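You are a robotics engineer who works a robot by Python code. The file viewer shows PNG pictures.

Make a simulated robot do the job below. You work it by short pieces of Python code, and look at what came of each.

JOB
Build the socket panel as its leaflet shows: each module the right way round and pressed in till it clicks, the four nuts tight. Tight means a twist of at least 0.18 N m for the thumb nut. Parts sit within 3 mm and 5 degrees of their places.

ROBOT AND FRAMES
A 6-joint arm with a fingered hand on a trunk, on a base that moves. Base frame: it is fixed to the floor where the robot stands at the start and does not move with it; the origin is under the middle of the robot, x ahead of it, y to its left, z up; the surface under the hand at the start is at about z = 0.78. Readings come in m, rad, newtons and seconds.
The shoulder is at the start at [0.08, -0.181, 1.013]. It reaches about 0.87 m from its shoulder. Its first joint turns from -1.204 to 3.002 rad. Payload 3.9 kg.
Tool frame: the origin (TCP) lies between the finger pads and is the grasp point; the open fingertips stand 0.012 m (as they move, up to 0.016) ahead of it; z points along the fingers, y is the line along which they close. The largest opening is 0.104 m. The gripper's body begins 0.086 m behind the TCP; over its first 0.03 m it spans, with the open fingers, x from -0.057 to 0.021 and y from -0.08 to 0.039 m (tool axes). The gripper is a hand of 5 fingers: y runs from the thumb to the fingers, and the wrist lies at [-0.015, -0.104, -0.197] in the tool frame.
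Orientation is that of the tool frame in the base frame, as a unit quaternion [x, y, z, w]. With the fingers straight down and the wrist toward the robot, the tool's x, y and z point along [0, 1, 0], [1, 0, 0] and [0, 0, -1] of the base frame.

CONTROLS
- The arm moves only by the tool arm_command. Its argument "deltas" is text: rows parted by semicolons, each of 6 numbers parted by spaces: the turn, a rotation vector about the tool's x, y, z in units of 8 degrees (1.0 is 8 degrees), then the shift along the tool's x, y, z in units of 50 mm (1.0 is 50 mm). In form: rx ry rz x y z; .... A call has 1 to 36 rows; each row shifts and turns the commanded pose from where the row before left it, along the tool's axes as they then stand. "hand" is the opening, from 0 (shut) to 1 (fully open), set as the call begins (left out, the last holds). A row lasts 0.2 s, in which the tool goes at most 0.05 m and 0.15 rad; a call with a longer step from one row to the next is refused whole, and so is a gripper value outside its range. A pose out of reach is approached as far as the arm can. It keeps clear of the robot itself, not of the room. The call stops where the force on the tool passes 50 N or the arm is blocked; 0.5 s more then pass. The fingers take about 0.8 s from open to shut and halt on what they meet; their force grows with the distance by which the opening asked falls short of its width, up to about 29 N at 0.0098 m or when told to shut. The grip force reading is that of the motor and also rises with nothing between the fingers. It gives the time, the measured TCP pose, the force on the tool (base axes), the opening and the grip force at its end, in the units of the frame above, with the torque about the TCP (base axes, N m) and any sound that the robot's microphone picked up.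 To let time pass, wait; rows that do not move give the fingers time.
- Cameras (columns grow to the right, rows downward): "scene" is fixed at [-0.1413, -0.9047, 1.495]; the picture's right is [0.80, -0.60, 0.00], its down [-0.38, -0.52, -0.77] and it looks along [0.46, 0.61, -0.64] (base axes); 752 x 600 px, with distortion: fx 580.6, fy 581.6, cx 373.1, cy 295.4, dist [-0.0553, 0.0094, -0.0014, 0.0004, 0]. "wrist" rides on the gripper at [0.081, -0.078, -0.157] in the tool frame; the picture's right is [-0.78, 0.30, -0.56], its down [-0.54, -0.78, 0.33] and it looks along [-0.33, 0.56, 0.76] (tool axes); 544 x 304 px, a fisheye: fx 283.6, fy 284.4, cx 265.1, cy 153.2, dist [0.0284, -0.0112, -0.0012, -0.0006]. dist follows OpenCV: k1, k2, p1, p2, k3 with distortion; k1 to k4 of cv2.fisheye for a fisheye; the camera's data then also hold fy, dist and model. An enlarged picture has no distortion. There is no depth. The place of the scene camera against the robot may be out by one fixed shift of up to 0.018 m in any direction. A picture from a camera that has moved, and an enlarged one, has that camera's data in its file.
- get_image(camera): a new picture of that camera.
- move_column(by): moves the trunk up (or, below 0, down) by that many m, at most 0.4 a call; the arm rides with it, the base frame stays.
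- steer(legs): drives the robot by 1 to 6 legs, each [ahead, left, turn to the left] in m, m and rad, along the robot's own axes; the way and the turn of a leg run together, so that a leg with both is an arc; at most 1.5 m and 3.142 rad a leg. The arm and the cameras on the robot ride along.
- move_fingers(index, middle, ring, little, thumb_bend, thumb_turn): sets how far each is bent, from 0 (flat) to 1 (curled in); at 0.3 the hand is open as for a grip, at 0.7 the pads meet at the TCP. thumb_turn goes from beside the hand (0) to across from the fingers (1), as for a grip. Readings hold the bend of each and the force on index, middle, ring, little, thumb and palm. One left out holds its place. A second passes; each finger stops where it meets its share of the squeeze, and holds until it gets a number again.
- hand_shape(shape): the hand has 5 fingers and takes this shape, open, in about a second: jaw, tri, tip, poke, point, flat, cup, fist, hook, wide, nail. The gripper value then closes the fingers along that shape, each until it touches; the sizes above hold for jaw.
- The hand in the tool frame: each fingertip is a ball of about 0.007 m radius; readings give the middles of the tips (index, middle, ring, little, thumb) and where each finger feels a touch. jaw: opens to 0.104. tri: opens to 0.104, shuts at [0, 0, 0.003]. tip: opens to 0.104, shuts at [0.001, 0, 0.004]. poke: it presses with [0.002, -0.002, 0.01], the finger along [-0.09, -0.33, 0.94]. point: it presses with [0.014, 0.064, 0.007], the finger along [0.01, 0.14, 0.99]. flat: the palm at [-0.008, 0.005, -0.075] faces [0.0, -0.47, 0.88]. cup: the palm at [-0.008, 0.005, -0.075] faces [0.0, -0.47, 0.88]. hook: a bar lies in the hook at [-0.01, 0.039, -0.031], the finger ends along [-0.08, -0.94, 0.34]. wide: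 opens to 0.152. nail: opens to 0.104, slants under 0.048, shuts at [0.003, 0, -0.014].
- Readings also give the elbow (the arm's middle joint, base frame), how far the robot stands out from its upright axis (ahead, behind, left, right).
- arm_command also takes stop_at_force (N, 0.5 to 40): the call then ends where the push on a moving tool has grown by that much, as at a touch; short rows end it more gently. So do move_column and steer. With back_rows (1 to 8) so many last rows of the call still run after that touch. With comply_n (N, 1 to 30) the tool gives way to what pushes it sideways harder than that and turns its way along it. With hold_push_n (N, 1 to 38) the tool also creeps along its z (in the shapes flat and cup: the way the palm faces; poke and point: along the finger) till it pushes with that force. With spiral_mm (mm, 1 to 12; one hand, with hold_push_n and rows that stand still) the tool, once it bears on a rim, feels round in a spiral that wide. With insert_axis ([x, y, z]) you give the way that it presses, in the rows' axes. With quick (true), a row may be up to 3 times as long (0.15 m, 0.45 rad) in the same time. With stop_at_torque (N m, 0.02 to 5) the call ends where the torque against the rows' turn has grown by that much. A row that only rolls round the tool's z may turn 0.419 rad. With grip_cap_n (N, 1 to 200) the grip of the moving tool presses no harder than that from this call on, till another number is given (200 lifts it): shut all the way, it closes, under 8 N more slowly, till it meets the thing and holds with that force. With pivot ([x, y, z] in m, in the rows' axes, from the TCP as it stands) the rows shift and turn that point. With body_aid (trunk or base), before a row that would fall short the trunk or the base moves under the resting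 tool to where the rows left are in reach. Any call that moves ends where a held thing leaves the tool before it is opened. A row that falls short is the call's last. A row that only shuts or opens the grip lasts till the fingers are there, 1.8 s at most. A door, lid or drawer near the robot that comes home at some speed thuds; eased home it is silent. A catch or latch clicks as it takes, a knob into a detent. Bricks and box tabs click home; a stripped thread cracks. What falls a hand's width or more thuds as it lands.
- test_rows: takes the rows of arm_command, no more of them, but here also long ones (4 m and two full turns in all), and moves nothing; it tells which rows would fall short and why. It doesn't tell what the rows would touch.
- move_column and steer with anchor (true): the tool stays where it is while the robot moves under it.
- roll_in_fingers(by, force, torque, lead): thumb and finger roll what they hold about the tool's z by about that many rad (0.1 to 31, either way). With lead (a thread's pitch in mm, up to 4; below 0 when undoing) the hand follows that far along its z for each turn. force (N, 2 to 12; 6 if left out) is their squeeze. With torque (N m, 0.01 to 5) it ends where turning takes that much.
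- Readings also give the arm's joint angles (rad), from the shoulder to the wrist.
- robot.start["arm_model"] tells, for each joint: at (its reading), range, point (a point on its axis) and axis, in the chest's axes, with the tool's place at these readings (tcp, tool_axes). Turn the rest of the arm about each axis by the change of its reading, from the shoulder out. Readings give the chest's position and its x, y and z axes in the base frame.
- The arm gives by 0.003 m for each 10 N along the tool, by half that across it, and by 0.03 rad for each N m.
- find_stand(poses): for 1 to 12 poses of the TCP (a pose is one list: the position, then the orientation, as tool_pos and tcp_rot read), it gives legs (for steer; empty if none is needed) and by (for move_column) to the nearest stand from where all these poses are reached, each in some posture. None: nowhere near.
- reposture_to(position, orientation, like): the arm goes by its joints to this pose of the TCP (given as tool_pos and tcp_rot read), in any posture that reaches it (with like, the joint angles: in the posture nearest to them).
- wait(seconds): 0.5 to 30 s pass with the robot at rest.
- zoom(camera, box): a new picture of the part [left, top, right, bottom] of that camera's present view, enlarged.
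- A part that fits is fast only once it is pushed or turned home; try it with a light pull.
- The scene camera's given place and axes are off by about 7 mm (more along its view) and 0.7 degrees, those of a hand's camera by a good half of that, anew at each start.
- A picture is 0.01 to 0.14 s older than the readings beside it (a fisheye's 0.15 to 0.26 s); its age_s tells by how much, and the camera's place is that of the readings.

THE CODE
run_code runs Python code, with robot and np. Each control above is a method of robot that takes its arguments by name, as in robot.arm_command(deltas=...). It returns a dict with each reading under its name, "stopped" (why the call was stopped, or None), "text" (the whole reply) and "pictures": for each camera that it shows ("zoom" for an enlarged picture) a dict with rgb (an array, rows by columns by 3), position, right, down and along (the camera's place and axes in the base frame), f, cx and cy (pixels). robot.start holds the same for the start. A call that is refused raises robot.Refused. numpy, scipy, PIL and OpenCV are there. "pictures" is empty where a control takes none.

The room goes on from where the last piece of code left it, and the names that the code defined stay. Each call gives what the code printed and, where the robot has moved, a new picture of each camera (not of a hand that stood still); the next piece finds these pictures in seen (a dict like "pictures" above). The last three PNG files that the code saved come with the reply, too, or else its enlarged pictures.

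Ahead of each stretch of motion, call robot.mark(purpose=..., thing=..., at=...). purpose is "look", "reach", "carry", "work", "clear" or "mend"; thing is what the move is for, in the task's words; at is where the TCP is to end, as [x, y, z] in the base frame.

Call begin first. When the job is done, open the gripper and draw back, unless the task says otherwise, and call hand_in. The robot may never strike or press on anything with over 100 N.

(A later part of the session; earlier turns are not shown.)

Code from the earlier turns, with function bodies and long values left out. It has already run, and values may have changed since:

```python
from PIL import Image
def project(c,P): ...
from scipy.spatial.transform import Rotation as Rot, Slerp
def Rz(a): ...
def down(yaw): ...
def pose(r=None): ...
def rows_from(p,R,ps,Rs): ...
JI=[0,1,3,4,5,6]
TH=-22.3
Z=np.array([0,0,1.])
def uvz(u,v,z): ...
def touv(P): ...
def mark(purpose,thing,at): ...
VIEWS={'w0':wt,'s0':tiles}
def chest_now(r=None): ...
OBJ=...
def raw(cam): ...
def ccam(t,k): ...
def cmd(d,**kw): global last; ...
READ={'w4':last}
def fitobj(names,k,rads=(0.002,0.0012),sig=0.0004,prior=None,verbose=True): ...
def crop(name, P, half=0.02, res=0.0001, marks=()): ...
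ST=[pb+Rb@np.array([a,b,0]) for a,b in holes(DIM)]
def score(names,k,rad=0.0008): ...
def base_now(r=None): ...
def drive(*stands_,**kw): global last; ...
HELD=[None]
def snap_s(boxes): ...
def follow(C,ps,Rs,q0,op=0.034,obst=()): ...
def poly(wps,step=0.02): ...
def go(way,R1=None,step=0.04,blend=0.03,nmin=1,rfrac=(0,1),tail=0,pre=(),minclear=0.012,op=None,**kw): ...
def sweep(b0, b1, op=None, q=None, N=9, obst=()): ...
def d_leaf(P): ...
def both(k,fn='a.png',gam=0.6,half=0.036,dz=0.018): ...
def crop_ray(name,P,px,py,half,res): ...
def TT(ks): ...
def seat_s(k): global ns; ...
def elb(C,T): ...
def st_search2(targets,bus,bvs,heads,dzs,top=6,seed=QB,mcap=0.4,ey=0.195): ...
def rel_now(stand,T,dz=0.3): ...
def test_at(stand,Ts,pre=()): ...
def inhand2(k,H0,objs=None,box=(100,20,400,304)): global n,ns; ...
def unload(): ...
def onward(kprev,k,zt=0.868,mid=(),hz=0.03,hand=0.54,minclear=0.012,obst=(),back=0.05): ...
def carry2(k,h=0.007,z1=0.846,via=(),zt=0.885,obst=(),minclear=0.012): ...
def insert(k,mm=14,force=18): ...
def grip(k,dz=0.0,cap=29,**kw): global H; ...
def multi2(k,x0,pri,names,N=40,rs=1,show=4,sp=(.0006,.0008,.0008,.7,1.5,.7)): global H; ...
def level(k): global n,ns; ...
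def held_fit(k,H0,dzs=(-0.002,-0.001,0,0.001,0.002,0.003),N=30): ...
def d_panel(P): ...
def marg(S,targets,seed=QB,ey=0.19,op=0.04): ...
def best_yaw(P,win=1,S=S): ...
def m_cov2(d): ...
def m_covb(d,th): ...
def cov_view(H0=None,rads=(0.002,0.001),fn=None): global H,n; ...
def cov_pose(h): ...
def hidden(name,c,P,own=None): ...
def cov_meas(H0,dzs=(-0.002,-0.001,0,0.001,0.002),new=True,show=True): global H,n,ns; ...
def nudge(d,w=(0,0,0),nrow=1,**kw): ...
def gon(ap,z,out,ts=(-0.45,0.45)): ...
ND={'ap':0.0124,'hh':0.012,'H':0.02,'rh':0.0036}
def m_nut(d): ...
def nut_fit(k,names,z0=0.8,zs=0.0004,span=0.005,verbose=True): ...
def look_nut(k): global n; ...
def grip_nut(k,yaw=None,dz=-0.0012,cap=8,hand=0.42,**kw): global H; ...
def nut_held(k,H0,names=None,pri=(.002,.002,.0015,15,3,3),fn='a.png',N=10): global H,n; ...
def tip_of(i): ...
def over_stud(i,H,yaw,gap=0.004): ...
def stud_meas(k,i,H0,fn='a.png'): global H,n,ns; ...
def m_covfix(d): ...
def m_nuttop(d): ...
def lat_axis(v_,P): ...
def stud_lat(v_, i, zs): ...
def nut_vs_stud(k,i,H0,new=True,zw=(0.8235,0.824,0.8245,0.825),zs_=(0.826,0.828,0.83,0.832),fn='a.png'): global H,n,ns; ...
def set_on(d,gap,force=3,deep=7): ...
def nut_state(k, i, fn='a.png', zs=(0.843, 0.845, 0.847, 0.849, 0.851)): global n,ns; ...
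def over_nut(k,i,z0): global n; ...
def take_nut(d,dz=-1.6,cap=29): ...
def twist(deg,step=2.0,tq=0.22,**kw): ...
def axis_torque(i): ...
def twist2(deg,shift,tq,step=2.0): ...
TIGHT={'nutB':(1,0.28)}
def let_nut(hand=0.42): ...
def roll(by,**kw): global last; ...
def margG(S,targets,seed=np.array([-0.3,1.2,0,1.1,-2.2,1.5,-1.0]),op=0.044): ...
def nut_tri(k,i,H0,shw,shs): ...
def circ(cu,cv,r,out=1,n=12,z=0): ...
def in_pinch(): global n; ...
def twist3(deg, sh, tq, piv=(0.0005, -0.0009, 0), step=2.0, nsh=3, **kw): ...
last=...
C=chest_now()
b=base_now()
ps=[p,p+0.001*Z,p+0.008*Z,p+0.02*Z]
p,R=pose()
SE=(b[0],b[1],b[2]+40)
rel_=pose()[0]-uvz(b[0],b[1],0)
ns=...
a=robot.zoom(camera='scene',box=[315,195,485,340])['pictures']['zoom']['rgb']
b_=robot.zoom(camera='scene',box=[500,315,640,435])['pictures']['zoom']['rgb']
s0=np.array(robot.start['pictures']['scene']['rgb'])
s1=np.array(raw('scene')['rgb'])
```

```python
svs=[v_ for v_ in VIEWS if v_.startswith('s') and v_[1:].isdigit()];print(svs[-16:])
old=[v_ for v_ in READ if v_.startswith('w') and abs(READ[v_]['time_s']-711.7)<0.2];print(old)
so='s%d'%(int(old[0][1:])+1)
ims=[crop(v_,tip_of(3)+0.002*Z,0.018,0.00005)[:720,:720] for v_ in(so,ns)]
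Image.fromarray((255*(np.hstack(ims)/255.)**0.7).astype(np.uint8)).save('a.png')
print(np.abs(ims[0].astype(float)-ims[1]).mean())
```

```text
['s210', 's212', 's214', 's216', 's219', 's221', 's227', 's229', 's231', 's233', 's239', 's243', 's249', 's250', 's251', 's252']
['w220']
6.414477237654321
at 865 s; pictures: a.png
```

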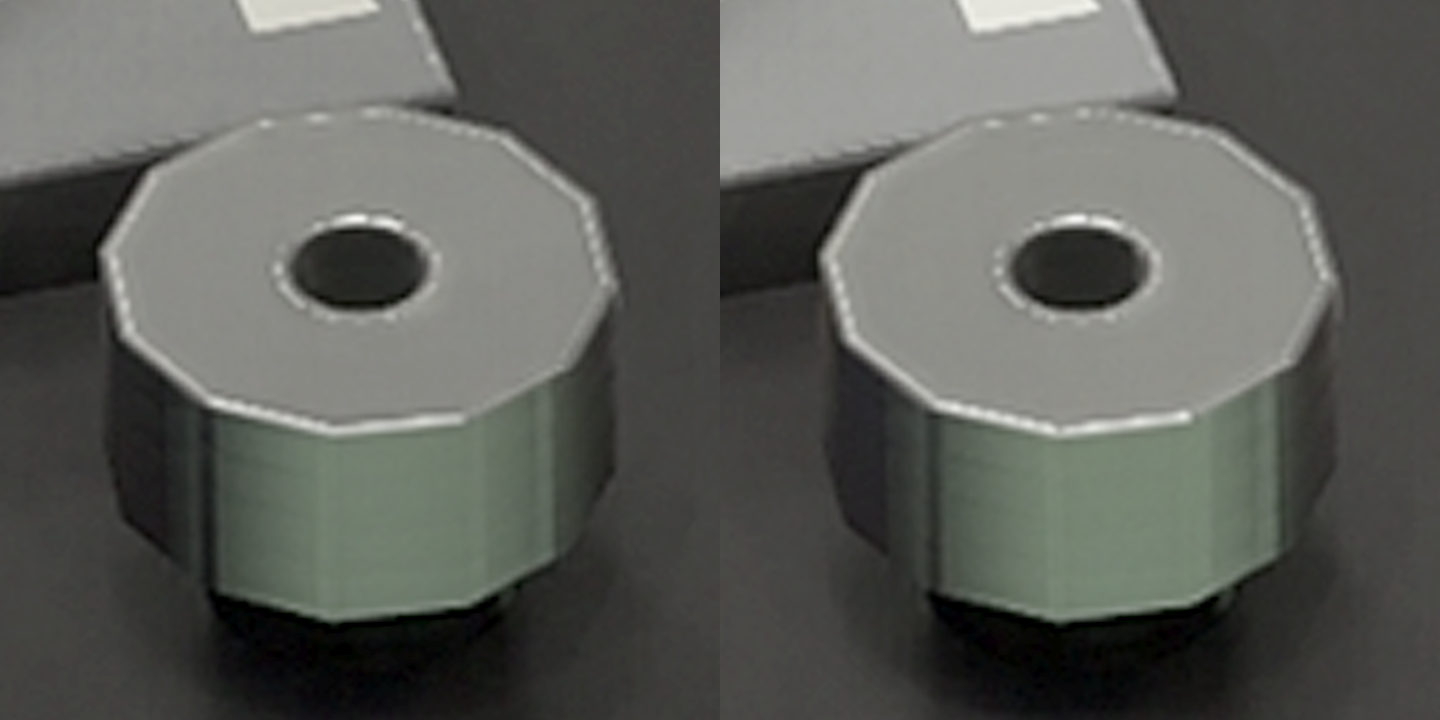

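```python
rows_=[]
for i,now_,t0_,t1_ in((0,'s249',599,604),(1,'s250',440,506)):
    c_=[]
    for v_ in VIEWS:
        if v_.startswith('w') and v_ in READ and t0_<=READ[v_]['time_s']<=t1_ and 's%d'%(int(v_[1:])+1) in VIEWS: c_.append(('s%d'%(int(v_[1:])+1),READ[v_]['time_s']))
    print(i,c_)
    rows_.append(np.hstack([crop(v_,tip_of(i)+0.002*Z,0.018,0.00006)[:600,:600] for v_ in(c_[-1][0],now_)]))
Image.fromarray((255*(np.vstack(rows_)/255.)**0.7).astype(np.uint8)).save('a.png')
```

```text
0 [('s202', 600.5)]
1 [('s176', 444.1), ('s178', 484.9), ('s180', 490.6), ('s182', 493.6), ('s184', 496.5), ('s186', 497.9)]
at 865 s; pictures: a.png
```

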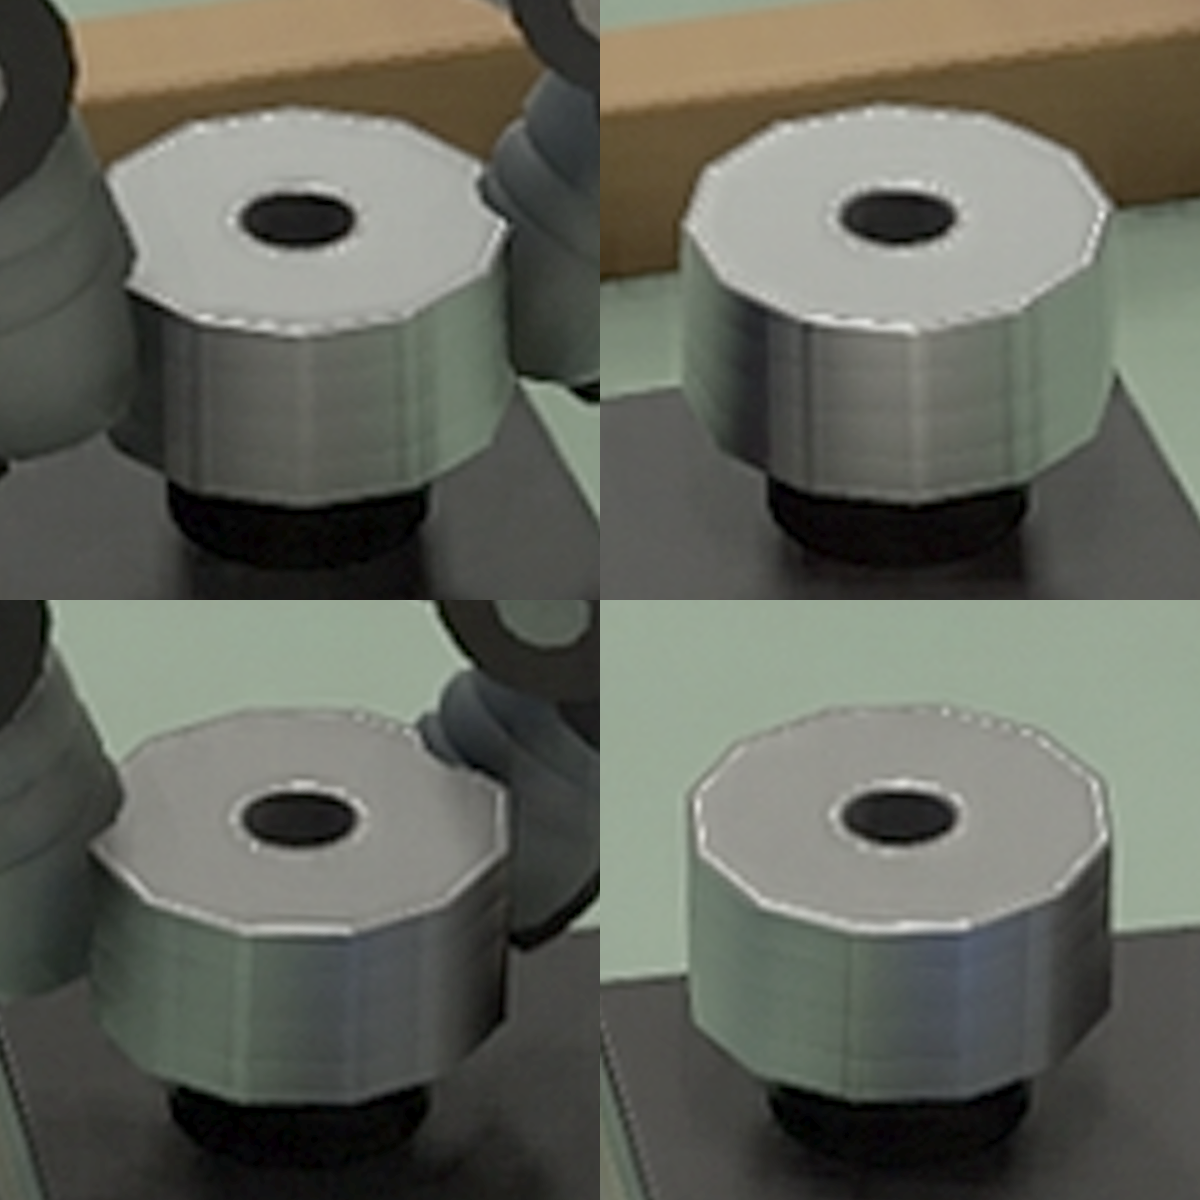

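Request:
hand_in()

```text
Handed in.
```

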